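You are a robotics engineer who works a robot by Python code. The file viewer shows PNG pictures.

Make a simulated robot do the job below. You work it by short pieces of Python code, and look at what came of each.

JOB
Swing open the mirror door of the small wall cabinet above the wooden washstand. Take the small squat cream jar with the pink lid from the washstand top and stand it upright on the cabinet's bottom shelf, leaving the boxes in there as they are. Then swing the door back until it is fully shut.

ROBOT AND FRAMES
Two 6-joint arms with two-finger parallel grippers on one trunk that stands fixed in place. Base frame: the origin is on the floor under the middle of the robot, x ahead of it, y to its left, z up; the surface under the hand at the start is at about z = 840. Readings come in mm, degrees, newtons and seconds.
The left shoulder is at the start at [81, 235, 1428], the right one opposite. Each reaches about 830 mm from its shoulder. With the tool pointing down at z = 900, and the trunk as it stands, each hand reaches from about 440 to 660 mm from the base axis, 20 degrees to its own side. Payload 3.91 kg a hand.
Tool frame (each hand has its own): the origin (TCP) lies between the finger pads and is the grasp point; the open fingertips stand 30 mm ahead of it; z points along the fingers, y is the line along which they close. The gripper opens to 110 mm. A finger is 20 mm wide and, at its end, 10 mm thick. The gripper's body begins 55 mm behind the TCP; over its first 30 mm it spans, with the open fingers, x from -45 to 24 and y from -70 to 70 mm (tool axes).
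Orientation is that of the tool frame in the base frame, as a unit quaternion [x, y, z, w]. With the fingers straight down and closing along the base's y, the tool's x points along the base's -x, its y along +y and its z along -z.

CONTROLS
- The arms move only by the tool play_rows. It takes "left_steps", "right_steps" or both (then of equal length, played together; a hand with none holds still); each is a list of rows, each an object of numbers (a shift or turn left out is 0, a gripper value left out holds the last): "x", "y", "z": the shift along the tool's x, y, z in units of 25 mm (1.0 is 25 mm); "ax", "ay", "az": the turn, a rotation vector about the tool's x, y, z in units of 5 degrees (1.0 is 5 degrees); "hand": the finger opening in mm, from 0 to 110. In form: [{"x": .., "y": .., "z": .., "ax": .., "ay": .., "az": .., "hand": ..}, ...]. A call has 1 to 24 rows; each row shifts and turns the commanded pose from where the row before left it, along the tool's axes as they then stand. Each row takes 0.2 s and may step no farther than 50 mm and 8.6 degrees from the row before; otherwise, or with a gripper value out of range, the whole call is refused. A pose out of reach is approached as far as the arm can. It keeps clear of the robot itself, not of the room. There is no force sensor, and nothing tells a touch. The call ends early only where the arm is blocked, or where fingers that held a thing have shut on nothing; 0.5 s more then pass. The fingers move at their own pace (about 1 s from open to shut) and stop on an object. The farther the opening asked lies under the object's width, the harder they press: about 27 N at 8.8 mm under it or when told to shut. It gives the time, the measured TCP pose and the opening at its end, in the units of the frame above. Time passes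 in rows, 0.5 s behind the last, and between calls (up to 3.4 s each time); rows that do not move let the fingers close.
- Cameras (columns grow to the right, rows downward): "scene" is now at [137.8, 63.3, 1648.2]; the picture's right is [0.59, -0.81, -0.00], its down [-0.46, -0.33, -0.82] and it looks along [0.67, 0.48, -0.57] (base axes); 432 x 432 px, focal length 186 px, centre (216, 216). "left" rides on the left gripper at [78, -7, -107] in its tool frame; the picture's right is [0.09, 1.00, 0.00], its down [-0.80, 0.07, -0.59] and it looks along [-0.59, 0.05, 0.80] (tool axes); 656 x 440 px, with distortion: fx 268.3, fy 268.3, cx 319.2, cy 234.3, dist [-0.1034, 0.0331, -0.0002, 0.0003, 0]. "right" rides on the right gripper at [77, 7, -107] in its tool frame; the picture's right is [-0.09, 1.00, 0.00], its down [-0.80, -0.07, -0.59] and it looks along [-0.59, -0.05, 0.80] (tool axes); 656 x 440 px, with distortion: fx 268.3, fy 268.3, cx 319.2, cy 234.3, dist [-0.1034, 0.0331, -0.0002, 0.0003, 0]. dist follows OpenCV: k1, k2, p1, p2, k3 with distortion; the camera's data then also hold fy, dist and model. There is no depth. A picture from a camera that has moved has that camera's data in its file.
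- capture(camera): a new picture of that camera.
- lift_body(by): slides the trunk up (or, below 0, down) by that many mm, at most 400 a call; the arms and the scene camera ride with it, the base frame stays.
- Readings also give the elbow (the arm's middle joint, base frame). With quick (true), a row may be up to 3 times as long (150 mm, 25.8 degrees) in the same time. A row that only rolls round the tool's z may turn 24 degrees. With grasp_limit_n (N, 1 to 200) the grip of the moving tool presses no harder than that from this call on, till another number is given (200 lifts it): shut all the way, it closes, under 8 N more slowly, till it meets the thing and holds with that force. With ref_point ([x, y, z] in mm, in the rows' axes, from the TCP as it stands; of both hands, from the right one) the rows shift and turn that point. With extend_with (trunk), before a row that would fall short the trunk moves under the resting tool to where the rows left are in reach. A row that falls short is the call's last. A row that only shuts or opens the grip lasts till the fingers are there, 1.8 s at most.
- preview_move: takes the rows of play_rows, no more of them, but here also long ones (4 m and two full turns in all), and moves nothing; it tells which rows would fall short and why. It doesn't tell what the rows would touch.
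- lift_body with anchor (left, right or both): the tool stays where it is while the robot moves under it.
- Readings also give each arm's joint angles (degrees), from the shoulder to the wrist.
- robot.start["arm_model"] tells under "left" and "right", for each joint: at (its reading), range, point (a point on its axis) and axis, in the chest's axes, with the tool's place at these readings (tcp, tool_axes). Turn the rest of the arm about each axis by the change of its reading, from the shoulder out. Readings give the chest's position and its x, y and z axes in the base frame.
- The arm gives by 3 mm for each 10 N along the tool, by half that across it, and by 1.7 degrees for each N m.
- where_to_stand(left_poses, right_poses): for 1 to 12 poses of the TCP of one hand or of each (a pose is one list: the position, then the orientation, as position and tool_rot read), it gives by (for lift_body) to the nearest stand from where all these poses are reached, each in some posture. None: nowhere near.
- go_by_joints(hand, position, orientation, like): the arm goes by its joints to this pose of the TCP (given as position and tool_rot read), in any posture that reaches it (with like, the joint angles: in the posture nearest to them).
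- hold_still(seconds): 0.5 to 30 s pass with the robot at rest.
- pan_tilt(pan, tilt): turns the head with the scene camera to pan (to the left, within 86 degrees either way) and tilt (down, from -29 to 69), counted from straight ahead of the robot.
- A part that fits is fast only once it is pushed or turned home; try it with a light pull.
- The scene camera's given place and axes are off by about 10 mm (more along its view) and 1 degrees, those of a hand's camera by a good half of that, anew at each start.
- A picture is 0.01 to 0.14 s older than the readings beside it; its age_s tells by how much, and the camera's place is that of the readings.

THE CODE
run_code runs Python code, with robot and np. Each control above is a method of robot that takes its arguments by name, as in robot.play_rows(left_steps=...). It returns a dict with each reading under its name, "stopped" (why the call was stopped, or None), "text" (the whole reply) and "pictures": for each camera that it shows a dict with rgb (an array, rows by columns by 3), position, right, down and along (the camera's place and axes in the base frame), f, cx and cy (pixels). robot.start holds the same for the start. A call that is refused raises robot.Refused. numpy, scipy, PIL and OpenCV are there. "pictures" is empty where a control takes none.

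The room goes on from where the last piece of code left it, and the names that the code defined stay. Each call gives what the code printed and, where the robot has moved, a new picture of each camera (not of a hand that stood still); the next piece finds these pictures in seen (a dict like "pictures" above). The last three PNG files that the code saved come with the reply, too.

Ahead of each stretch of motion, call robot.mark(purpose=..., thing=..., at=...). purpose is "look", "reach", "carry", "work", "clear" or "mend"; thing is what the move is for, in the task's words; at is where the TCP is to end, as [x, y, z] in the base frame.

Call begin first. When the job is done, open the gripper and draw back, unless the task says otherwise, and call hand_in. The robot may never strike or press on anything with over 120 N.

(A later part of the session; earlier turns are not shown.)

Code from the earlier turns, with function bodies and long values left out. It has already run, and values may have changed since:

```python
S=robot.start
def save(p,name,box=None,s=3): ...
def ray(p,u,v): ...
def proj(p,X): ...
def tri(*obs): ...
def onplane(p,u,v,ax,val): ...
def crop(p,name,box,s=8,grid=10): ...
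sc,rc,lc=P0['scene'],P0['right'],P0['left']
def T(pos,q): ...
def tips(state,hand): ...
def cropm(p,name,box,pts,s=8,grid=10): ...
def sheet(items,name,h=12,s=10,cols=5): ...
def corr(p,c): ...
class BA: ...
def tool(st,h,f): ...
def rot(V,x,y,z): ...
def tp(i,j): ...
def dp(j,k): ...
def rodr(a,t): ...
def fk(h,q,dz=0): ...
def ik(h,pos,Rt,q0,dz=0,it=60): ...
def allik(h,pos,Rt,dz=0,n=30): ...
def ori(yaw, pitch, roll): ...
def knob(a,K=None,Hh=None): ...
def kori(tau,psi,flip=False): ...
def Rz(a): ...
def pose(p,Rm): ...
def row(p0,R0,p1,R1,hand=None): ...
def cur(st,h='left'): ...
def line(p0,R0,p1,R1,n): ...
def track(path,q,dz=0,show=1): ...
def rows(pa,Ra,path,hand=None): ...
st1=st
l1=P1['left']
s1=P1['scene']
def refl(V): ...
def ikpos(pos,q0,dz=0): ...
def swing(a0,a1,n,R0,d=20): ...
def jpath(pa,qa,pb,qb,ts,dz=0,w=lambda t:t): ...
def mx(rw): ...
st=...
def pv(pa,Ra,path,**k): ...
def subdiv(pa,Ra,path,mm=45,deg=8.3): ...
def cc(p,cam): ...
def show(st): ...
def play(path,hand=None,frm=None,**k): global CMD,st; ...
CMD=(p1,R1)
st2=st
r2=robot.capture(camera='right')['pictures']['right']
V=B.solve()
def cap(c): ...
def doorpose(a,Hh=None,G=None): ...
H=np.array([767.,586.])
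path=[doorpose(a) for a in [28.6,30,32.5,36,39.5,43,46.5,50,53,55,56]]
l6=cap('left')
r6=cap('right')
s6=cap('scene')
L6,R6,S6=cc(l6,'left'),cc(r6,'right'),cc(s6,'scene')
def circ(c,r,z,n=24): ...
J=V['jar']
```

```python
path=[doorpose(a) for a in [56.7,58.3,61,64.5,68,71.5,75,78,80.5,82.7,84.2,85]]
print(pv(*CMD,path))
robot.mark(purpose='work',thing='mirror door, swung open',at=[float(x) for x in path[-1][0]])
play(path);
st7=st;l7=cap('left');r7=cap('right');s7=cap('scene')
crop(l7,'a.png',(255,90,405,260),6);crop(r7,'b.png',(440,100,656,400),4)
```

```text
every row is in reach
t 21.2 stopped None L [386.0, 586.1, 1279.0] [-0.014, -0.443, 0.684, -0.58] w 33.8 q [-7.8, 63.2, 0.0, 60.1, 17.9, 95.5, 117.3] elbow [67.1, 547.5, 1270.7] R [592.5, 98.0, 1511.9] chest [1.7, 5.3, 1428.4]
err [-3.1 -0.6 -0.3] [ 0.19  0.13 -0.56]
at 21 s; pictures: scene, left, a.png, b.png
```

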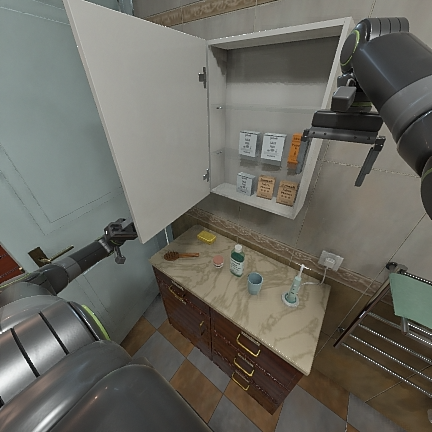

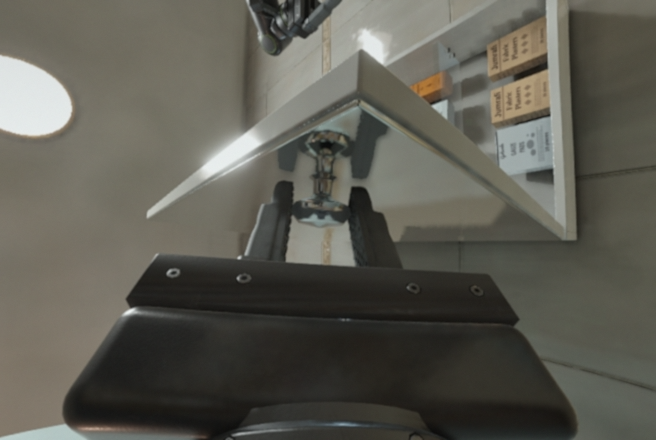

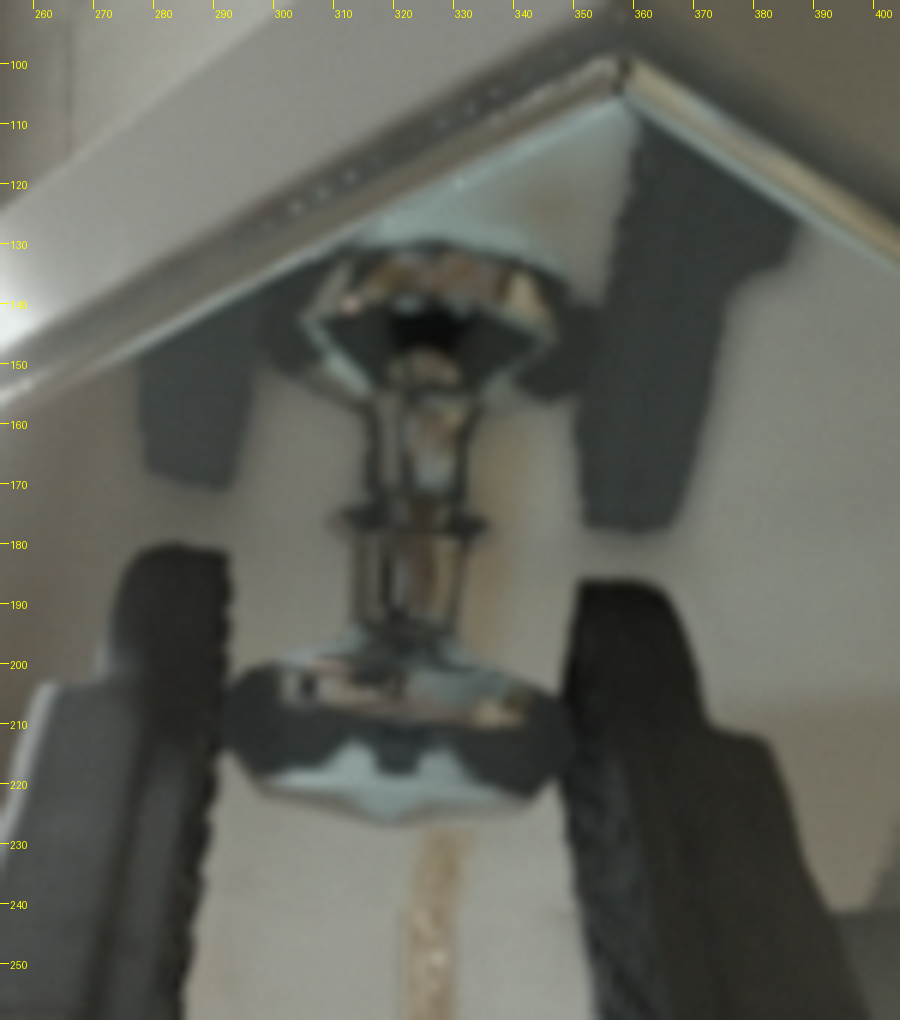

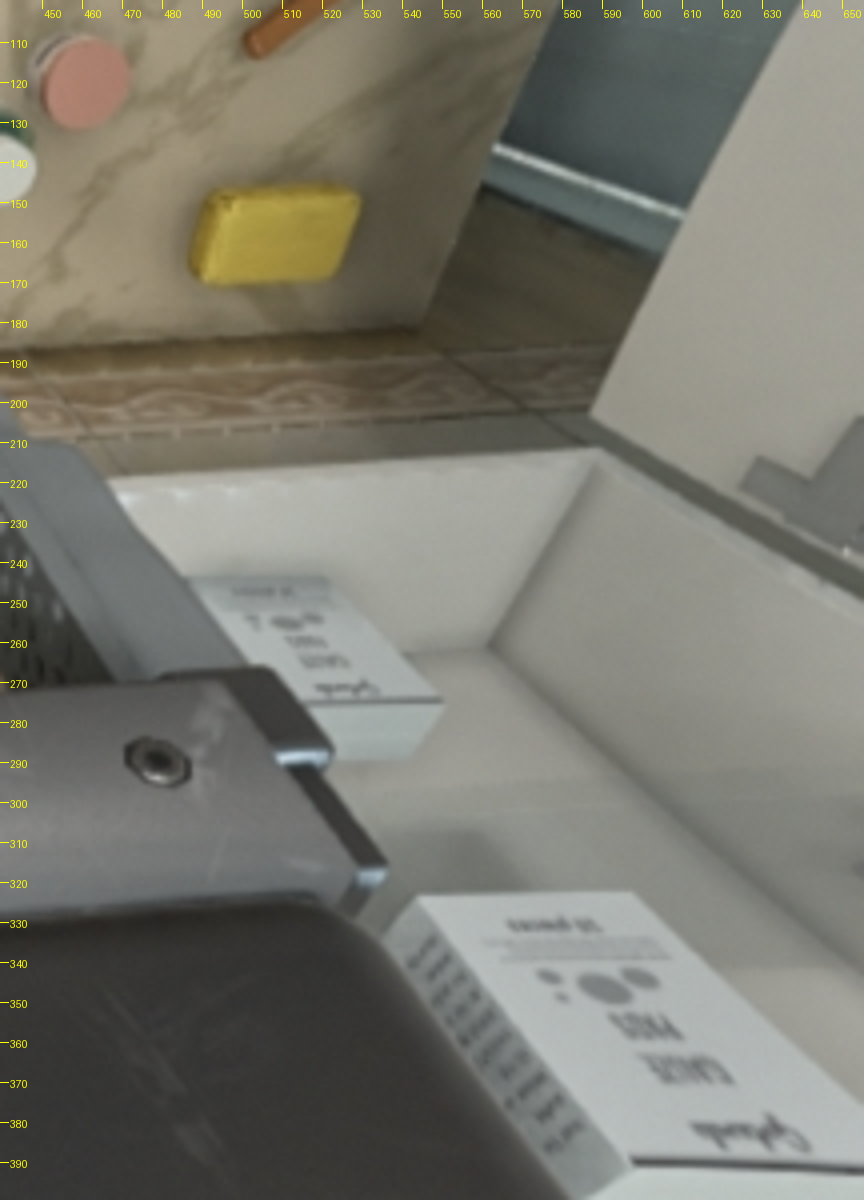

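```python
def boxpts(x,y,z,s=7):
    g=[np.linspace(a,b,max(2,int(np.ceil(abs(b-a)/s))+1)) for a,b in(x,y,z)]
    P=np.array(np.meshgrid(*g,indexing='ij')).reshape(3,-1).T
    m=np.zeros(len(P),bool)
    for i,(a,b) in enumerate((x,y,z)): m|=(P[:,i]==a)|(P[:,i]==b)
    return P[m]
import functools
@functools.lru_cache(None)
def grip(w):
    P=[]
    for s in(-1,1):
        P+=[boxpts((-10,10),(s*w/2,s*(w/2+10)),(9,30)),boxpts((-12,12),(s*w/2,s*(w/2+17)),(-55,9))]
    P+=[boxpts((-24,24),(-69,69),(-72,-52)),boxpts((-45,24),(-69,69),(-107,-68),10)]
    P=np.vstack(P);r=np.zeros(len(P))
    return np.vstack([P,[[0,0,-125],[0,0,-150],[0,0,-190],[84,-7,-120],[55,-4,-125]]]),np.r_[r,42,42,55,17,12]
def obox(x,y,z): 
    lo=np.array([x[0],y[0],z[0]],float);hi=np.array([x[1],y[1],z[1]],float);return ((lo+hi)/2,np.eye(3),(hi-lo)/2)
def doorbox(a,b):
    Hh=np.r_[H,0];return (Hh+Rz(-a)@(b[0]-Hh),Rz(-a),b[2])
OB={'door':doorbox(85,obox((766,785),(172,588),(1222,1778))),'knob':doorbox(85,obox((737,766),(199,232),(1274,1307))),'plate':doorbox(85,obox((785,789),(535,585),(1285,1340))),
'shelf':obox((787,920),(172,588),(1222,1235)),'wallL':obox((787,920),(573,588),(1222,1778)),'back':obox((899,920),(172,588),(1222,1778)),'glass':obox((788,900),(185,573),(1410,1418)),
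'box':obox((840,882),(388,467),(1235,1323)),'table':obox((493,918),(-63,820),(0,840)),'bottle':obox((682,731),(318,396),(840,1031)),'cup':obox((628,706),(200,278),(840,935)),'brush':obox((560,720),(570,780),(840,875))}
def sdf(P,b):
    d=np.abs((P-b[0])@b[1])-b[2];return np.linalg.norm(np.maximum(d,0),axis=1)+np.minimum(d.max(1),0)
def clear(p,Rm,w,q=None,dz=0):
    P,r=grip(w);P=p+P@Rm.T
    if q is not None:
        pts=fk('left',q,dz)[2];t=np.linspace(0,1,10)[:,None]
        P=np.vstack([P,pts[3]+(pts[5]-pts[3])*t,pts[1]+(pts[3]-pts[1])*t]);r=np.r_[r,np.linspace(70,45,10),np.full(10,75)]
    return {n:round(float((sdf(P,b)-r).min())) for n,b in OB.items()}
def near(c,lim=40): return {k:v for k,v in c.items() if v<lim}
R7=cc(r7,'right');print('door inner corner',onplane(R7,587,203,2,1222),'plate',onplane(R7,624,221,1,565),onplane(R7,629,213,1,565),'brush end',onplane(R7,503,111,2,850))
print('bottle',[onplane(cc(lc,'left'),u,v,2,z) for u,v,z in((290,244,970),(316.5,248,970),(305,212,840),(293,220,850),(317.5,222,850))])
for pitch in(28,32):
 for jx in(826,834):
  for yaw in(12,17,22,27):
    best=None
    for jy in range(500,530,2):
        Rt=ori(yaw,pitch,0);p=np.array([jx,jy,1235+27])-17*Rt[:,2];c=clear(p,Rt,68);m=min(c[k] for k in('door','plate','wallL','box'))
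        if best is None or m>best[0]: best=(m,jy,near(c),ik('left',p,Rt,[54,25,0,40,0,-50,0]))
    print(pitch,jx,yaw,best[1:3],best[3][0].round(),round(best[3][1],1))
for dz in(-120,-160,-200):
  for yaw in(0,8,15):
    Rt=ori(yaw,32,0);p=np.array([697,467,867.])-17*Rt[:,2];q,e=ik('left',p,Rt,[25,25,0,50,30,-25,0],dz)
    print(dz,yaw,near(clear(p,Rt,80,q,dz)),q.round(),round(e,1))
```

```text
door inner corner [ 767.1  572.8 1222. ] plate [ 758.3  565.  1295.5] [ 744.3  565.  1294.3] brush end [682.4 601.4 850. ]
bottle [array([709.2, 322.5, 970. ]), array([716.8, 392.6, 970. ]), array([689.1, 355.2, 840. ]), array([713.9, 321.1, 850. ]), array([714.9, 394.5, 850. ])]
28 826 12 (506, {'door': 4, 'plate': 0, 'shelf': 12, 'wallL': 17, 'box': -2}) [ 53.  36.   0.  49.  26. -45.   2.] 0.0
28 826 17 (508, {'door': 8, 'plate': 4, 'shelf': 12, 'wallL': 17, 'box': 0}) [ 54.  35.   0.  50.  18. -46.  10.] 0.0
28 826 22 (516, {'door': 5, 'plate': 1, 'shelf': 12, 'wallL': 10, 'box': 0}) [ 54.  34.   0.  49.  10. -47.  17.] 0.0
28 826 27 (520, {'door': 8, 'plate': 4, 'shelf': 12, 'wallL': 6, 'back': 39, 'box': 3}) [ 56.  32.   0.  47.   3. -48.  24.] 0.0
28 834 12 (508, {'door': 3, 'plate': 0, 'shelf': 12, 'wallL': 15, 'box': -3}) [ 55.  36.   0.  45.  26. -43.   0.] 0.0
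28 834 17 (516, {'door': 0, 'plate': -2, 'shelf': 12, 'wallL': 9, 'back': 37, 'box': -2}) [ 56.  35.   0.  45.  19. -44.   8.] 0.0
28 834 22 (518, {'door': 4, 'plate': 0, 'shelf': 12, 'wallL': 8, 'back': 34, 'box': -1}) [ 57.  33.   0.  44.  10. -45.  16.] 0.0
28 834 27 (522, {'door': 6, 'plate': 2, 'shelf': 12, 'wallL': 4, 'back': 31, 'box': 1}) [ 58.  32.   0.  43.   3. -46.  23.] 0.0
32 826 12 (506, {'door': 4, 'plate': 0, 'shelf': 12, 'wallL': 17, 'box': -2}) [ 56.  36.   0.  46.  26. -49.   1.] 0.0
32 826 17 (508, {'door': 7, 'plate': 3, 'shelf': 12, 'wallL': 16, 'box': -1}) [ 56.  35.   0.  47.  19. -50.   8.] 0.0
32 826 22 (516, {'door': 4, 'plate': 0, 'shelf': 12, 'wallL': 10, 'box': 0}) [ 57.  34.   0.  46.  12. -50.  15.] 0.0
32 826 27 (520, {'door': 6, 'plate': 2, 'shelf': 12, 'wallL': 6, 'back': 38, 'box': 3}) [ 58.  33.   0.  44.   6. -51.  21.] 0.0
32 834 12 (514, {'door': -2, 'plate': -2, 'shelf': 12, 'wallL': 9, 'box': -3}) [ 59.  36.   0.  40.  28. -46.  -2.] 0.0
32 834 17 (516, {'door': 0, 'plate': -2, 'shelf': 12, 'wallL': 8, 'back': 37, 'box': -2}) [ 59.  35.   0.  41.  20. -47.   6.] 0.0
32 834 22 (518, {'door': 3, 'plate': -1, 'shelf': 12, 'wallL': 8, 'back': 33, 'box': -1}) [ 59.  34.   0.  41.  12. -48.  14.] 0.0
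32 834 27 (522, {'door': 5, 'plate': 1, 'shelf': 12, 'wallL': 4, 'back': 30, 'box': 1}) [ 60.  32.   0.  40.   5. -49.  21.] 0.0
-120 0 {'table': 11, 'bottle': 14, 'brush': 35} [ 23.  29.   0.  55.  51. -26. -26.] 0.0
-120 8 {'table': 11, 'bottle': 11} [ 23.  27.   0.  58.  28. -25.  -2.] 0.0
-120 15 {'table': 11, 'bottle': 8} [ 23.  25.   0.  60.   9. -28.  17.] 0.0
-160 0 {'table': 11, 'bottle': 14, 'brush': 35} [ 22.  32.   0.  63.  44. -32. -16.] 0.0
-160 8 {'table': 11, 'bottle': 11} [ 22.  29.   0.  66.  25. -33.   4.] 0.0
-160 15 {'table': 11, 'bottle': 8} [ 22.  27.   0.  68.  10. -35.  18.] 0.0
-200 0 {'table': 11, 'bottle': 14, 'brush': 35} [ 22.  34.   0.  70.  40. -37.  -9.] 0.0
-200 8 {'table': 11, 'bottle': 11} [ 22.  32.   0.  73.  24. -39.   7.] 0.0
-200 15 {'table': 11, 'bottle': 8} [ 22.  29.   0.  75.  12. -42.  19.] 0.0
at 21 s; pictures: none, as the robot has not moved
```

```python
def intool(p,s_,h='left'):
    pp,Rm=cur(s_,h);q=dict(p);q['position']=Rm.T@(p['position']-pp)
    for k in('right','down','along'):q[k]=Rm.T@p[k]
    return q
LT=intool(cc(l1,'left'),st1)
print('cam',LT['position'])
for n,u,v in(('tip in',293,181.5),('tip out',276,182),('step in',270.5,203),('step out',260.5,204),('thick out back',247,252),('R tip in',351.3,186.5),('R tip out',367,189),('R step in',372.5,210),('R step out',382,212.5),('R thick back',399,262)): print(n,onplane(LT,u,v,0,10))
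for u,v in((157,254),(487,274),(125,299),(520,320),(63,412),(577,420)): print('rail',onplane(LT,u,v,0,20),onplane(LT,u,v,0,24))
def cubepts(c,h):
    A=np.array([LT['right'],LT['down'],LT['along']]).T
    return [np.array(c)+A@(np.array([a,b,d])*h) for a in(-1,1) for b in(-1,1) for d in(-1,1)]
print('cube',tri((intool(cc(s1,'scene'),st1),177.7,240.3),(intool(cc(r2,'right'),st2),342,104.5),(intool(cc(sc,'scene'),S),114,182)))
cb=tri((intool(cc(s1,'scene'),st1),177.7,240.3),(intool(cc(r2,'right'),st2),342,104.5),(intool(cc(sc,'scene'),S),114,182))[0]
corners=[np.array([x,y,z]) for x in(-20,20) for y in(-66,66) for z in(-52,-70,-107)]
cropm(intool(cc(r2,'right'),st2),'a.png',(320,20,460,185),cubepts(cb,12)+corners,7)
cropm(intool(cc(sc,'scene'),S),'b.png',(95,140,200,250),cubepts(cb,12)+corners,9)
```

```text
cam [  81.08876825   -8.1747575  -117.17949597]
tip in [ 10.  -17.6  28.9]
tip out [ 10.  -27.4  26.6]
step in [ 10.  -27.1   2.2]
step out [ 10.  -31.9   0.5]
thick out back [ 10.  -30.8 -36.8]
R tip in [10.  17.4 28.2]
R tip out [10.  26.7 26.6]
R step in [10.  26.1  2.6]
R step out [10.  30.9  0.8]
R thick back [ 10.   30.7 -37. ]
rail [ 20.  -57.  -52.3] [ 24.  -53.8 -56.5]
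rail [ 20.   57.2 -52.1] [ 24.   52.9 -56.4]
rail [ 20.  -57.1 -71.4] [ 24.  -53.9 -74.4]
rail [ 20.   58.  -71.6] [ 24.   53.6 -74.6]
rail [ 20.  -53.5 -99.3] [  24.   -50.6 -100.5]
rail [ 20.   54.8 -98. ] [ 24.   50.7 -99.2]
cube (array([  84.1,  -10.5, -123.4]), [1.8, 1.9, 0.7])
at 21 s; pictures: a.png, b.png
```

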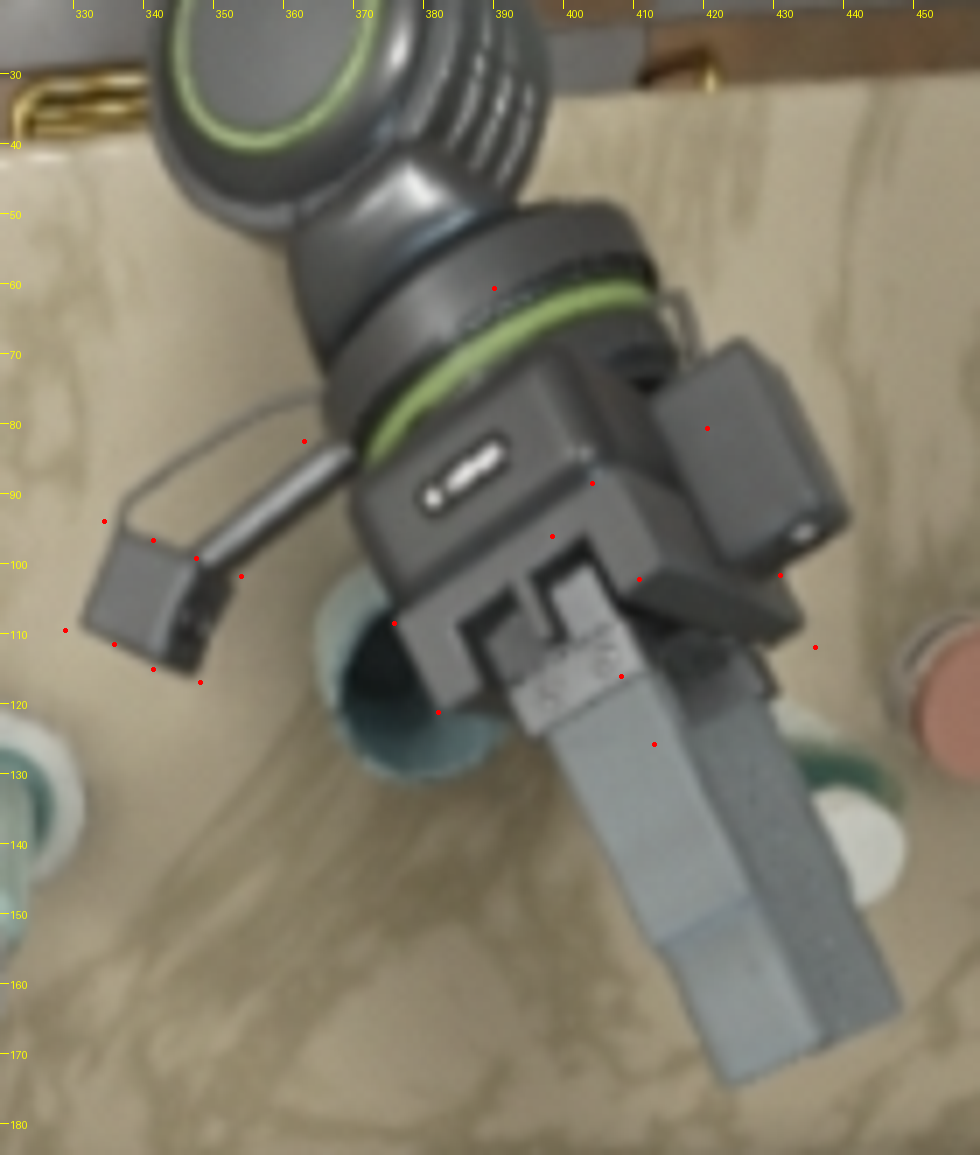

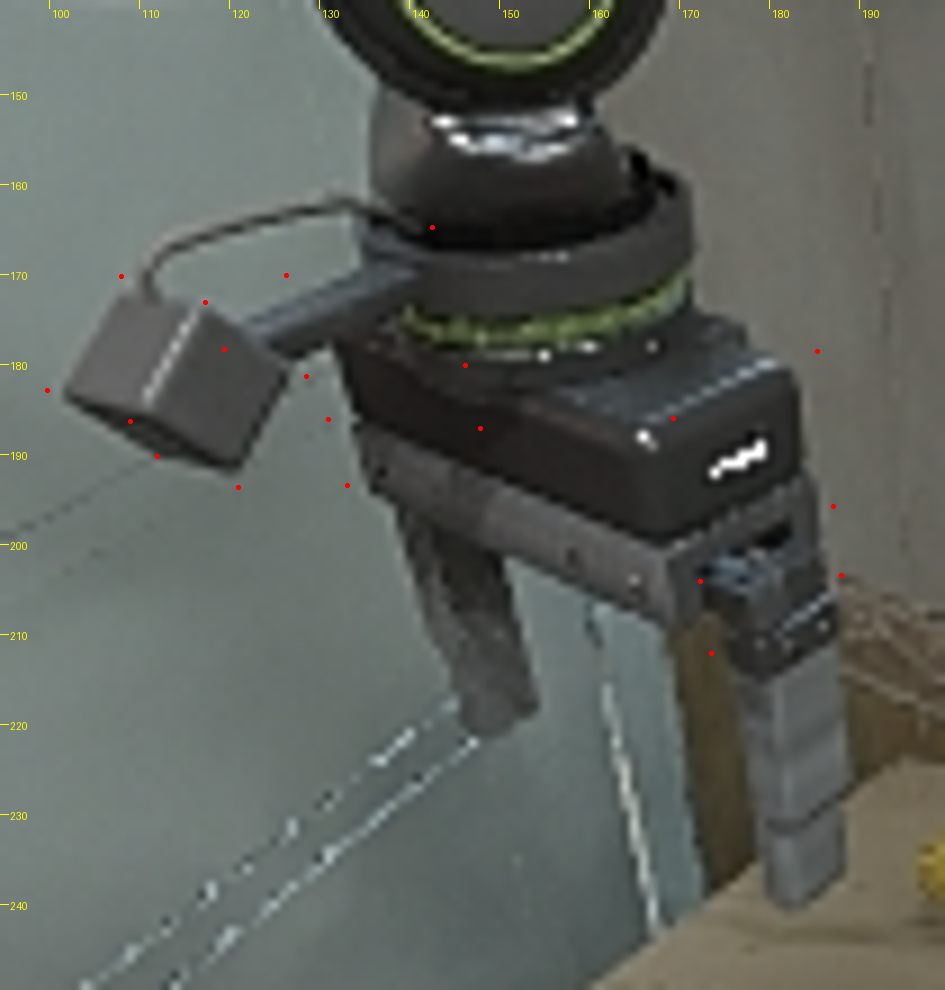

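```python
@functools.lru_cache(None)
def grip(w):
    P=[]
    for s in(-1,1):
        P+=[boxpts((-10,10),(s*w/2,s*(w/2+10)),(3,30),5),boxpts((-11,11),(s*w/2,s*(w/2+15)),(-55,3),5)]
    P+=[boxpts((-21,21),(-58,58),(-107,-52)),boxpts((-45,-20),(-40,40),(-107,-68),10)]
    P=np.vstack(P);r=np.zeros(len(P))
    return np.vstack([P,[[0,0,-125],[0,0,-150],[0,0,-190],[84,-9,-123],[55,-4,-125]]]),np.r_[r,42,42,55,15,12]
for jx in(826,832,838):
  for yaw in(8,12,16,20):
    best=None
    for jy in range(504,526,1):
        Rt=ori(yaw,32,0);p=np.array([jx,jy,1235+27])-18*Rt[:,2];c=clear(p,Rt,68);m=min(c[k] for k in('door','plate','wallL','box'))
        if best is None or m>best[0]: best=(m,jy,near(c))
    print(jx,yaw,best[1:3])
q7=np.array(st7['left_joint angles']);p7,R7m=CMD
print(fk('left',q7)[0]-cur(st7)[0])
prel=p7+R7m@[-4,0,-48];qrel,e=ik('left',prel,R7m,q7);print(prel,qrel.round(),e,near(clear(prel,R7m,60,qrel)))
DZ=-150
RJ=ori(3,32,0);pj=np.array([697,467,867.])-18*RJ[:,2]
pprej=pj+[-85,-3,45];qprej,e=ik('left',pprej,RJ,[22,30,0,63,35,-32,-5],DZ);print(qprej.round(),e)
pa=prel+[0,0,DZ]
path,qq=jpath(pa,qrel,pprej,qprej,np.arange(1,21)/20,DZ)
rw=rows(pa,R7m,path)
for (p,Rm),q,r in zip(path,qq,rw): print(p.round(),q.round(),round(np.linalg.norm(fk('left',q,DZ)[0]-p)),round(5*np.linalg.norm([r['ax'],r['ay'],r['az']]),1),near(clear(p,Rm,70,q,DZ),70))
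```

```text
826 8 (511, {'door': 6, 'plate': 3, 'shelf': 12, 'wallL': 14, 'box': 2})
826 12 (513, {'door': 8, 'plate': 4, 'shelf': 12, 'wallL': 14, 'box': 4})
826 16 (515, {'door': 10, 'plate': 6, 'shelf': 12, 'wallL': 11, 'box': 6})
826 20 (518, {'door': 11, 'plate': 7, 'shelf': 12, 'wallL': 8, 'box': 5})
832 8 (512, {'door': 6, 'plate': 2, 'shelf': 12, 'wallL': 13, 'box': 2})
832 12 (514, {'door': 8, 'plate': 4, 'shelf': 12, 'wallL': 13, 'box': 4})
832 16 (519, {'door': 7, 'plate': 3, 'shelf': 12, 'wallL': 7, 'box': 3})
832 20 (520, {'door': 10, 'plate': 6, 'shelf': 12, 'wallL': 6, 'back': 37, 'box': 4})
838 8 (513, {'door': 6, 'plate': 2, 'shelf': 12, 'wallL': 10, 'box': 2})
838 12 (517, {'door': 6, 'plate': 3, 'shelf': 12, 'wallL': 10, 'back': 37, 'box': 1})
838 16 (520, {'door': 7, 'plate': 4, 'shelf': 12, 'wallL': 6, 'back': 34, 'box': 3})
838 20 (522, {'door': 9, 'plate': 5, 'shelf': 12, 'wallL': 4, 'back': 31, 'box': 3})
[ 3.48180096  0.41474313 -0.70273401]
[ 366.41408194  619.37058905 1252.0959204 ] [ -4.  61.   0.  46.  16. 106. 121.] 0.000799251109724021 {'knob': 26}
[  7.  38.   0.  90.  31. -39.   8.] 0.002333216178651275
[ 378.  612. 1093.] [ -7.  60.   0.  52.  16.  98. 115.] 0 5.5 {}
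[ 389.  604. 1084.] [ -9.  60.   0.  56.  17.  91. 110.] 0 5.7 {}
[ 401.  596. 1075.] [-11.  59.   0.  61.  18.  84. 104.] 0 5.7 {}
[ 412.  588. 1066.] [-13.  59.   0.  65.  19.  77.  98.] 0 5.8 {}
[ 424.  580. 1057.] [-14.  58.   0.  69.  19.  69.  93.] 0 5.8 {}
[ 436.  573. 1048.] [-15.  57.   0.  73.  20.  62.  87.] 0 5.8 {}
[ 447.  565. 1039.] [-16.  57.   0.  77.  21.  55.  81.] 0 5.7 {}
[ 459.  557. 1030.] [-16.  56.   0.  80.  22.  48.  76.] 0 5.7 {}
[ 470.  549. 1021.] [-16.  55.   0.  83.  23.  40.  70.] 0 5.6 {}
[ 482.  541. 1012.] [-15.  53.   0.  86.  23.  33.  64.] 0 5.5 {}
[ 493.  533. 1003.] [-14.  52.   0.  88.  24.  26.  59.] 0 5.5 {}
[505. 526. 994.] [-13.  50.   0.  90.  25.  19.  53.] 0 5.4 {}
[516. 518. 985.] [-11.  49.   0.  91.  26.  11.  47.] 0 5.4 {}
[528. 510. 976.] [-10.  47.   0.  93.  26.   4.  42.] 0 5.4 {}
[539. 502. 967.] [-8. 46.  0. 94. 27. -3. 36.] 0 5.5 {}
[551. 494. 958.] [ -5.  44.   0.  94.  28. -10.  30.] 0 5.6 {'brush': 66}
[562. 487. 949.] [ -3.  42.   0.  94.  29. -18.  25.] 0 5.7 {'brush': 62}
[574. 479. 940.] [  0.  41.   0.  93.  30. -25.  19.] 0 5.9 {'brush': 61}
[585. 471. 931.] [  4.  39.   0.  92.  30. -32.  13.] 0 6.2 {'table': 66, 'brush': 62}
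[597. 463. 922.] [  7.  38.   0.  90.  31. -39.   8.] 0 6.4 {'table': 57, 'bottle': 57, 'brush': 65}
at 21 s; pictures: none, as the robot has not moved
```

```python
robot.mark(purpose='clear',thing='knob of the mirror door',at=[float(x) for x in prel])
path=[(p7,R7m)]+[(p7+(prel-p7)*t,R7m) for t in(.2,.5,.8,1)]
print(pv(*CMD,path))
play(path,hand=62);
st8=st;l8=cap('left');s8=cap('scene')
```

```text
every row is in reach
t 23.1 stopped None L [367.2, 618.0, 1251.5] [-0.013, -0.44, 0.683, -0.582] w 61.9 q [-3.2, 60.6, 0.0, 45.6, 14.9, 106.2, 121.3] elbow [87.1, 540.7, 1257.8] R [596.4, 98.7, 1511.3] chest [6.5, 4.5, 1429.3]
err [ 0.8 -1.4 -0.6] [-0.06 -0.1  -0.29]
at 23 s; pictures: scene, right, left
```

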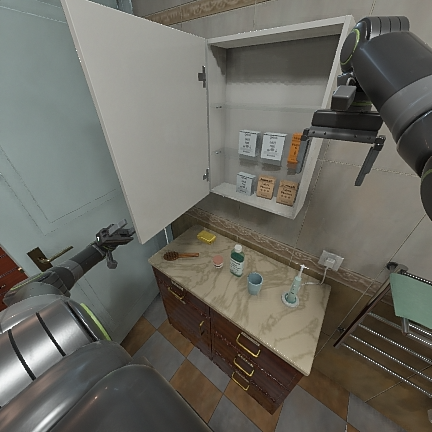

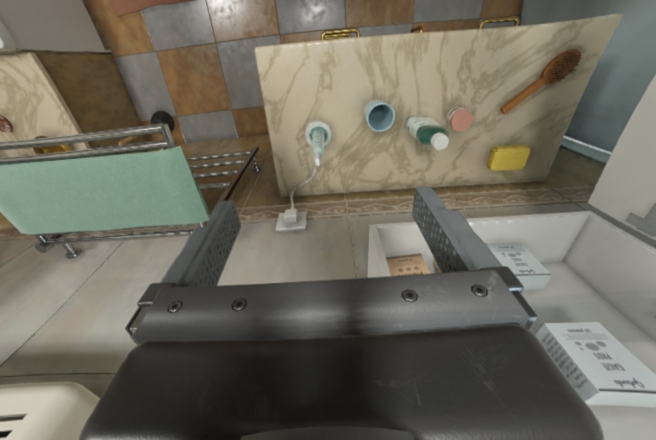

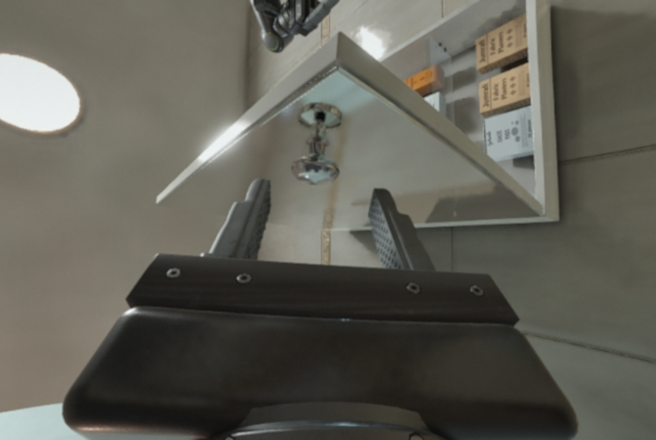

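```python
robot.mark(purpose='reach',thing='cream jar with the pink lid',at=[float(x) for x in pj])
st=robot.lift_body(by=DZ);show(st);st9=st
CMD=(CMD[0]+[0,0,DZ],CMD[1]);print(cur(st)[0]-CMD[0])
q9=np.array(st['left_joint angles']);print(fk('left',q9,DZ)[0]-cur(st)[0])
qa,_=ik('left',*CMD,q9,DZ)
for n in(5,6,7,8,9,16,17,18):
    path,qq=jpath(CMD[0],qa,pprej,qprej,np.arange(1,n+1)/n,DZ);ps=subdiv(*CMD,path,deg=8.5)
    print(n,len(ps),pv(*CMD,ps+[(pj,RJ),(pprej,RJ@Rz(-120)),(pprej,RJ),(pprej,RJ@Rz(120))][:24-len(ps)]))
    t=track(ps,qa,DZ,show=0);i=np.argmin(np.abs(t[:,5]));print(t[i-2:i+3,4:6].round(1).T)
```

```text
t 25.4 stopped None L [369.3, 618.1, 1102.3] [-0.014, -0.441, 0.682, -0.583] w 61.9 q [-2.9, 60.6, 0.0, 45.1, 14.8, 106.4, 121.5] elbow [85.9, 540.1, 1106.3] R [594.3, 97.4, 1359.9] chest [5.0, 4.2, 1279.0]
[ 2.88591806 -1.27058905  0.2040796 ]
[-0.79826715  2.22206173 -0.33038705]
5 15 SHORT: row 11, 12, 13, 14, 15, 16, 17, 18, 19 (row 11: the arm can't take that pose from this posture; short by 7.0 mm and 2.0 degrees; other posture ok)
[[ 24.9  19.3  89.   28.   33.4]
 [ 18.7   9.2  -1.3 -10.3 -20.1]]
6 18 SHORT: row 14, 15, 16, 17, 18, 19, 20, 21, 22 (row 14: the arm can't take that pose from this posture; short by 17.0 mm and 6.0 degrees; other posture ok)
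[[ 22.9  25.9 -10.6  34.6  28.6]
 [ 17.1   9.    1.3  -7.1 -15.1]]
7 15 SHORT: row 11, 12, 13, 14, 15, 16, 17, 18, 19 (row 11: the arm can't take that pose from this posture; short by 21.0 mm and 7.0 degrees; other posture ok)
[[ 24.4  22.9  26.4  32.9  28.9]
 [ 22.8  12.5   2.1  -8.3 -18.6]]
8 16 SHORT: row 12, 13, 14, 15, 16, 17, 18, 19, 20 (row 12: the arm can't take that pose from this posture; short by 9.0 mm and 3.0 degrees; other posture ok)
[[ 25.3  21.9  27.   31.   29.2]
 [ 15.    6.   -3.1 -12.1 -21.2]]
9 18 SHORT: row 14, 15, 16, 17, 18, 19, 20, 21, 22 (row 14: the arm can't take that pose from this posture; short by 17.0 mm and 6.0 degrees; other posture ok)
[[ 24.   25.9   5.6  27.7  30.4]
 [ 17.1   9.    1.1  -7.1 -15.2]]
16 16 SHORT: row 12, 13, 14, 15, 16, 17, 18, 19, 20 (row 12: the arm can't take that pose from this posture; short by 9.0 mm and 3.0 degrees; other posture ok)
[[ 25.3  26.2  27.   28.2  29.2]
 [ 15.    6.   -3.1 -12.1 -21.2]]
17 17 SHORT: row 13, 14, 15, 16, 17, 18, 19, 20, 21 (row 13: the arm can't take that pose from this posture; short by 15.0 mm and 5.0 degrees; other posture ok)
[[ 24.7  25.6  26.3  27.4  28.4]
 [ 20.4  11.8   3.3  -5.2 -13.7]]
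18 18 SHORT: row 14, 15, 16, 17, 18, 19, 20, 21, 22 (row 14: the arm can't take that pose from this posture; short by 17.0 mm and 6.0 degrees; other posture ok)
[[ 25.1  25.9  25.8  27.6  28.6]
 [ 17.1   9.    1.   -7.1 -15.1]]
at 25 s; pictures: scene, right, left
```

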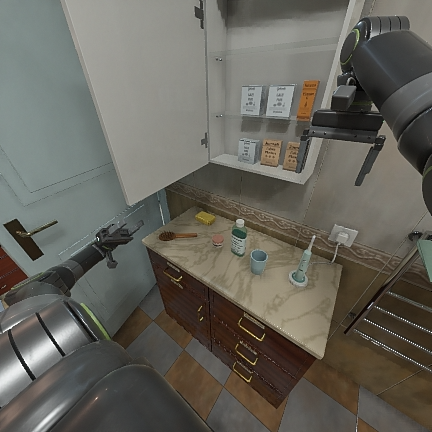

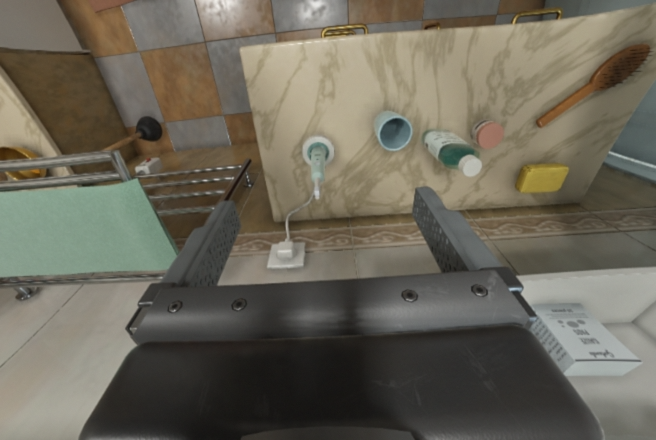

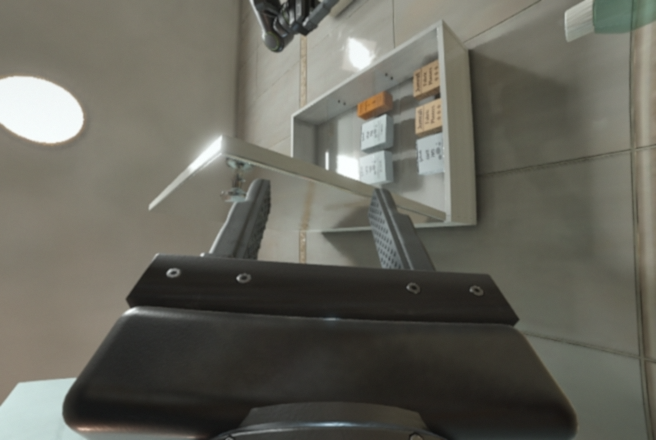

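```python
def jpath2(pa,qa,pb,qb,ts,dz,b5=0,bp=(0,0,0),tc=None):
    path=[];q=np.array(qa,float);qq=[]
    tc=qa[5]/(qa[5]-qb[5]);g=np.log(.5)/np.log(tc)
    for t in ts:
        b=np.sin(np.pi*t**g)
        q[4:]=qa[4:]+(qb[4:]-qa[4:])*t+np.array([b5,0,-b5])*b
        p=pa+(pb-pa)*t+np.array(bp)*b;q,Rm,e=ikpos(p,q,dz);path.append((p,Rm));qq.append(q.copy())
    return path,np.array(qq)
good=[]
for b5 in(-40,-25,-10,0,10,25,40):
    res=[]
    for n in(4,5,6,7,8,9,10,11,18,19,20,21,22):
        path,qq=jpath2(CMD[0],qa,pprej,qprej,np.arange(1,n+1)/n,DZ,b5);ps=subdiv(*CMD,path,deg=8.5)
        if len(ps)>23: res.append('-');continue
        t=pv(*CMD,ps+[(pj,RJ)]);ok=t.startswith('every');res.append('OK' if ok else str(t.split('(')[0].count(',')+1))
        if ok: good.append((b5,n,ps))
    print(b5,res)
```

```text
-40 ['1', '7', '7', '7', 'OK', '7', '8', 'OK', 'OK', 'OK', 'OK', 'OK', '-']
-25 ['6', '7', '6', '6', '7', '7', '8', '7', 'OK', '8', '8', 'OK', 'OK']
-10 ['6', '6', '6', '6', '7', '6', '7', '7', '6', '7', '7', '7', '7']
0 ['6', '6', '6', '6', '6', '6', '7', '7', '6', '7', '7', '7', '7']
10 ['6', '6', '6', '6', '6', '6', '7', '7', '6', '7', '7', '7', '7']
25 ['6', '6', '6', '6', '6', '6', '7', '7', '4', '7', '7', '7', '7']
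40 ['6', '6', '6', '3', '7', '7', '4', '2', '4', '5', '4', '3', '3']
at 25 s; pictures: scene
```

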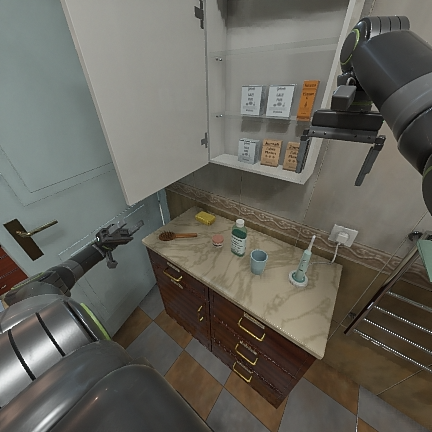

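```python
path,qq=jpath2(CMD[0],qa,pprej,qprej,np.arange(1,21)/20,DZ,-40);psj=subdiv(*CMD,path,deg=8.5)
print(len(psj),pv(*CMD,psj+[(pprej,RJ@Rz(-120))]),pv(*CMD,psj+[(pprej,RJ@Rz(120))]))
for (p,Rm),q in zip(path,qq): print(p.round(),q.round(),Rm[:,2].round(2),near(clear(p,Rm,80,q,DZ),80))
s9,r9=seen['scene'],cap('right')
S9,R9=cc(s9,'scene'),cc(r9,'right')
cropm(S9,'a.png',(200,215,255,262),circ(J,29,J[2])+circ(J,28,843),18)
cropm(R9,'b.png',(460,110,515,160),circ(J,29,J[2])+circ(J,28,843),18)
```

```text
22 every row is in reach every row is in reach
[ 378.  612. 1093.] [ -7.  60.   0.  52.  16.  98. 116.] [ 0.57 -0.57  0.59] {}
[ 389.  604. 1084.] [ -9.  60.   0.  56.  16.  91. 111.] [ 0.63 -0.54  0.55] {}
[ 401.  596. 1075.] [-12.  60.   0.  61.  16.  84. 106.] [ 0.7  -0.51  0.5 ] {}
[ 412.  588. 1066.] [-13.  61.   0.  65.  15.  77. 102.] [ 0.75 -0.5   0.43] {}
[ 424.  580. 1057.] [-15.  62.   0.  69.  13.  69.  99.] [ 0.8  -0.48  0.35] {}
[ 436.  573. 1048.] [-16.  62.   0.  72.  11.  62.  96.] [ 0.84 -0.47  0.26] {}
[ 447.  565. 1039.] [-16.  63.   0.  76.   9.  55.  94.] [ 0.87 -0.46  0.17] {}
[ 459.  557. 1030.] [-17.  63.   0.  79.   5.  48.  92.] [ 0.9  -0.43  0.09] {}
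[ 470.  549. 1021.] [-16.  63.   0.  82.   2.  40.  91.] [ 0.92 -0.4   0.01] {}
[ 482.  541. 1012.] [-15.  62.   0.  84.  -2.  33.  90.] [ 0.93 -0.36 -0.04] {}
[ 493.  533. 1003.] [-14.  60.   0.  87.  -6.  26.  89.] [ 0.95 -0.3  -0.07] {}
[505. 526. 994.] [-13.  57.   0.  89.  -9.  19.  87.] [ 0.97 -0.23 -0.09] {}
[516. 518. 985.] [-11.  53.   0.  91. -12.  11.  85.] [ 0.98 -0.15 -0.1 ] {}
[528. 510. 976.] [-10.  49.   0.  93. -13.   4.  81.] [ 0.99 -0.06 -0.1 ] {'brush': 74}
[539. 502. 967.] [ -8.  45.   0.  94. -13.  -3.  76.] [ 0.99  0.03 -0.11] {'brush': 67}
[551. 494. 958.] [ -5.  41.   0.  94.  -9. -10.  68.] [ 0.98  0.11 -0.14] {'table': 77, 'brush': 61}
[562. 487. 949.] [ -3.  38.   0.  95.  -4. -18.  57.] [ 0.96  0.16 -0.21] {'table': 68, 'brush': 57}
[574. 479. 940.] [  0.  36.   0.  95.   5. -25.  43.] [ 0.94  0.17 -0.3 ] {'table': 65, 'bottle': 78, 'brush': 55}
[585. 471. 931.] [  3.  37.   0.  93.  17. -32.  26.] [ 0.9   0.13 -0.41] {'table': 65, 'bottle': 65, 'brush': 56}
[597. 463. 922.] [  7.  38.   0.  90.  31. -39.   8.] [ 0.85  0.04 -0.53] {'table': 57, 'bottle': 55, 'brush': 60}
at 25 s; pictures: scene, a.png, b.png
```

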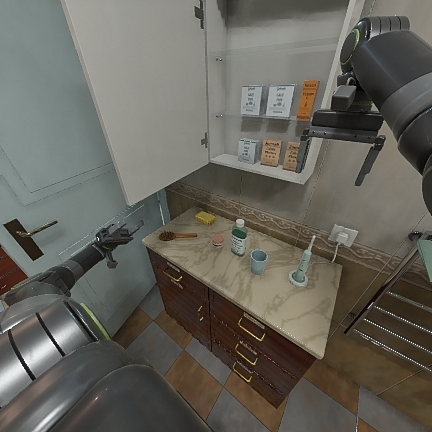

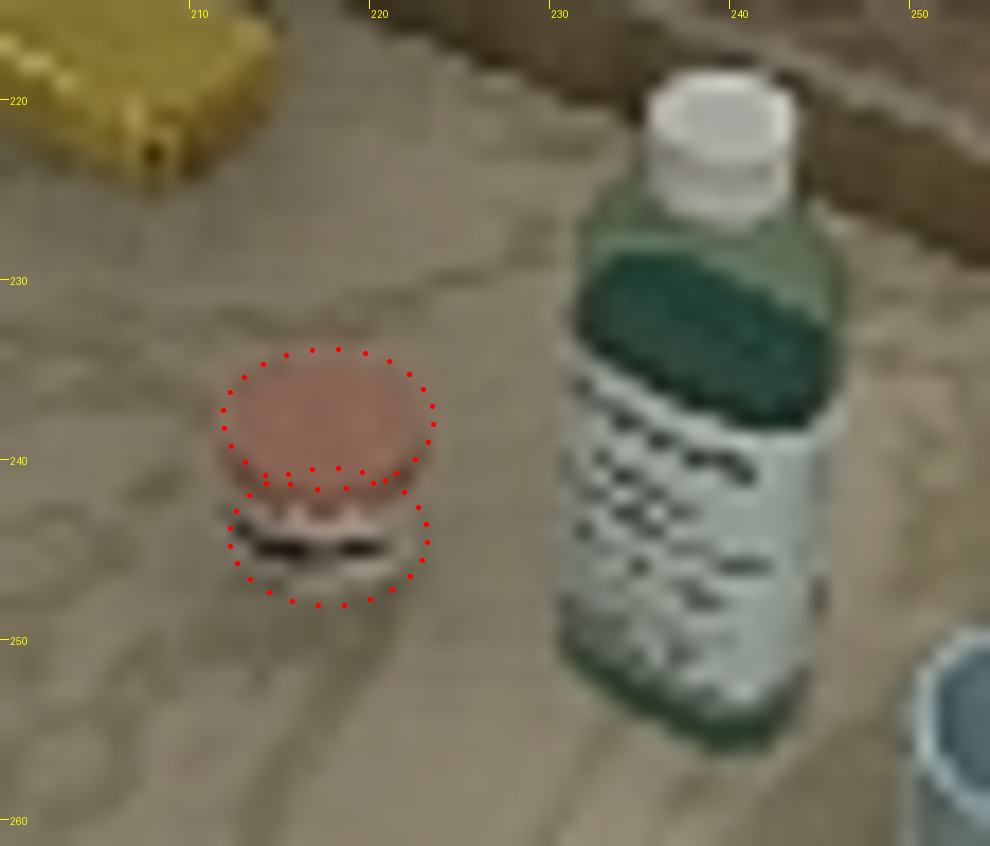

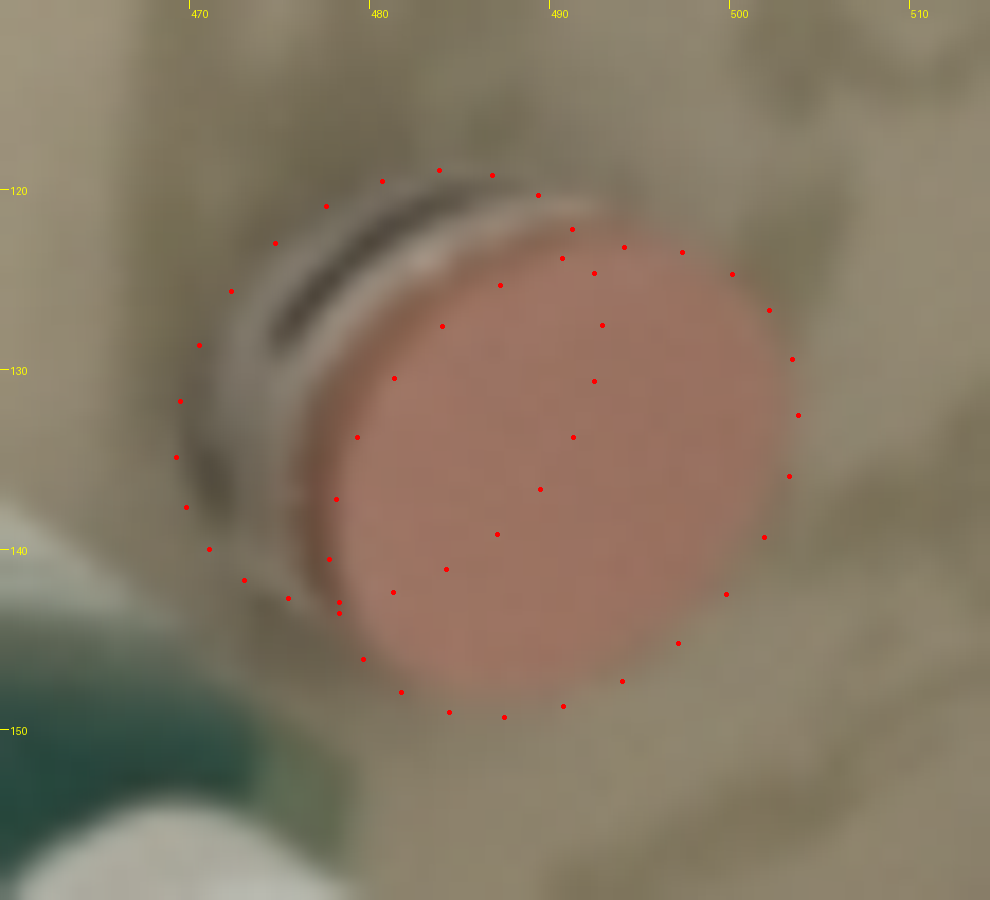

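```python
robot.mark(purpose='reach',thing='cream jar with the pink lid',at=[float(x) for x in pj])
play(psj,hand=80);
st10=st;l10=cap('left');r10=cap('right');s10=cap('scene');L10=cc(l10,'left')
cropm(L10,'a.png',(230,170,410,350),circ(J,29,J[2])+circ(J,28,843),6)
```

```text
t 31.2 stopped None L [599.9, 461.6, 922.6] [-0.024, 0.873, 0.011, 0.487] w 79.6 q [7.4, 37.5, 0.0, 89.5, 31.7, -38.6, 7.1] elbow [145.8, 449.0, 1005.4] R [595.2, 97.6, 1359.3] chest [5.3, 3.5, 1278.0]
err [ 3.1 -1.6  1.1] [-0.22 -0.32  0.02]
at 31 s; pictures: scene, left, a.png
```

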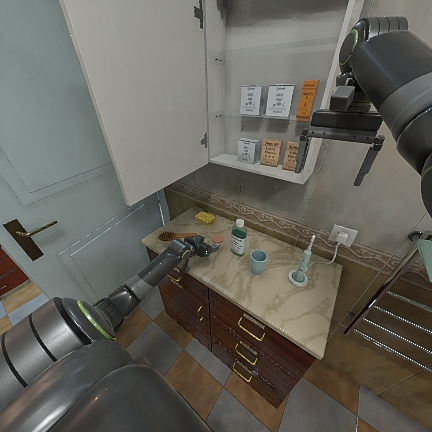

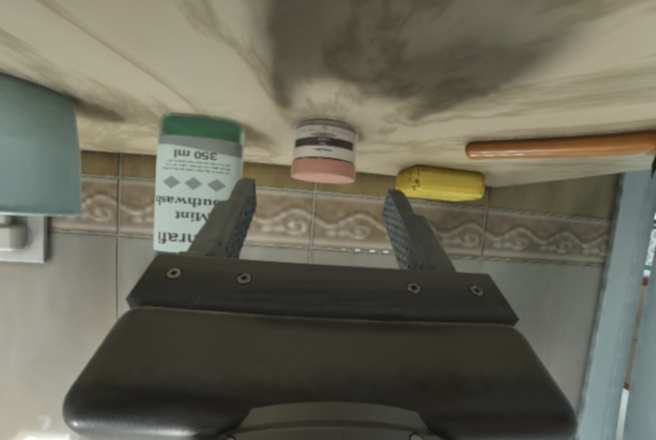

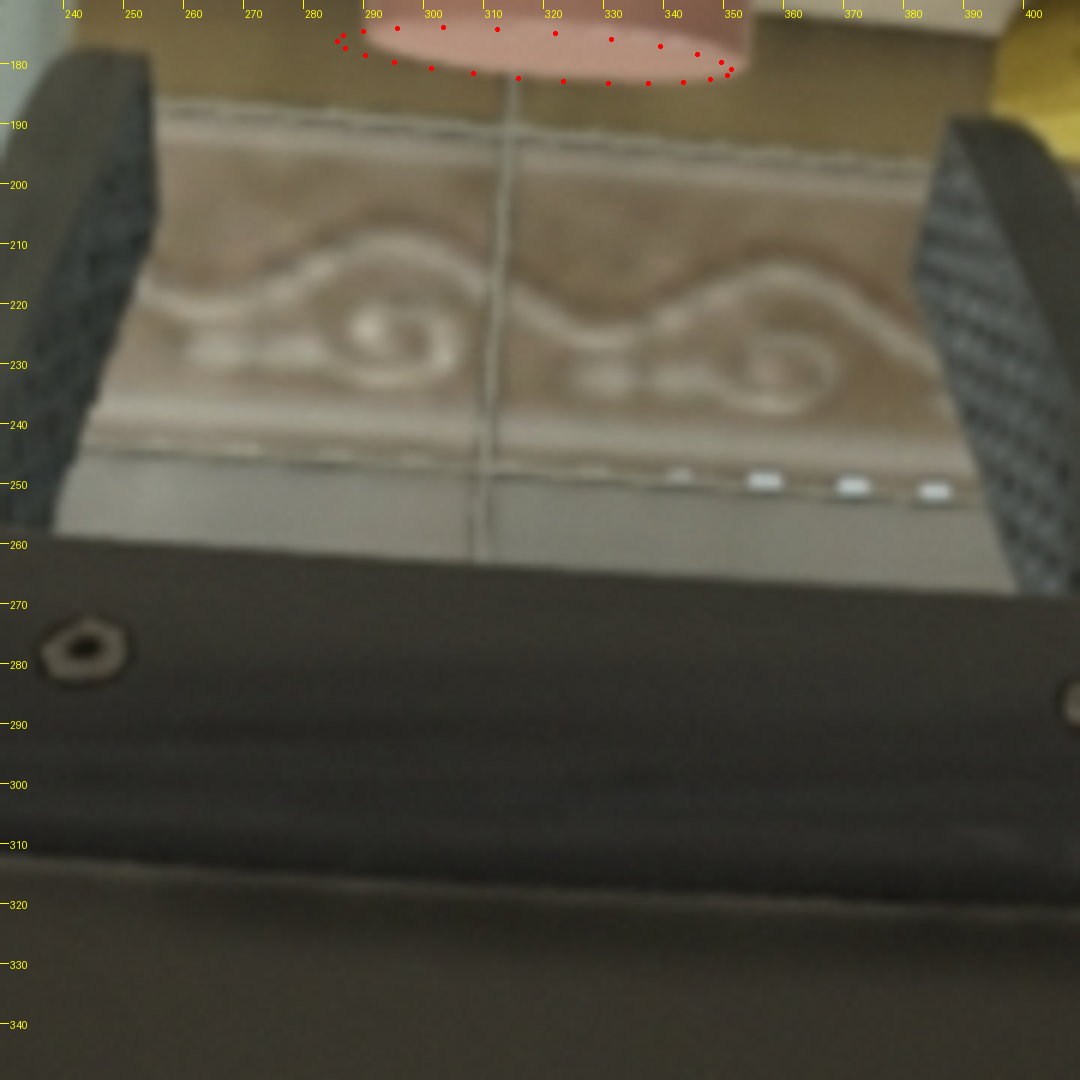

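```python
print(tri((L10,322.3,178.5),(R9,490.3,135.8),(S9,217.5,237.7)))
J2=np.array([697,470,886.5])
cropm(L10,'a.png',(275,105,375,195),circ(J2,28.5,J2[2])+circ(J2,28.5,843),11)
pp,Rm=cur(st10);print((Rm.T@(l10['position']-pp)).round(1))
print('table back edge',[onplane(L10,u,v,0,918) for u,v in((270,164.5),(375,173.5))])
print('bottle',onplane(L10,243,150,0,706),onplane(L10,200,114,2,843))
crop(r10,'b.png',(400,0,580,190),5)
```

```text
(array([696.5, 468.9, 885.6]), [1.7, 2.1, 0.8])
[  77.3   -5.9 -107. ]
table back edge [array([918. , 402.8, 842.8]), array([918. , 584. , 841.9])]
bottle [706.  398.1 865.3] [684.6 365.4 843. ]
at 31 s; pictures: a.png, b.png
```

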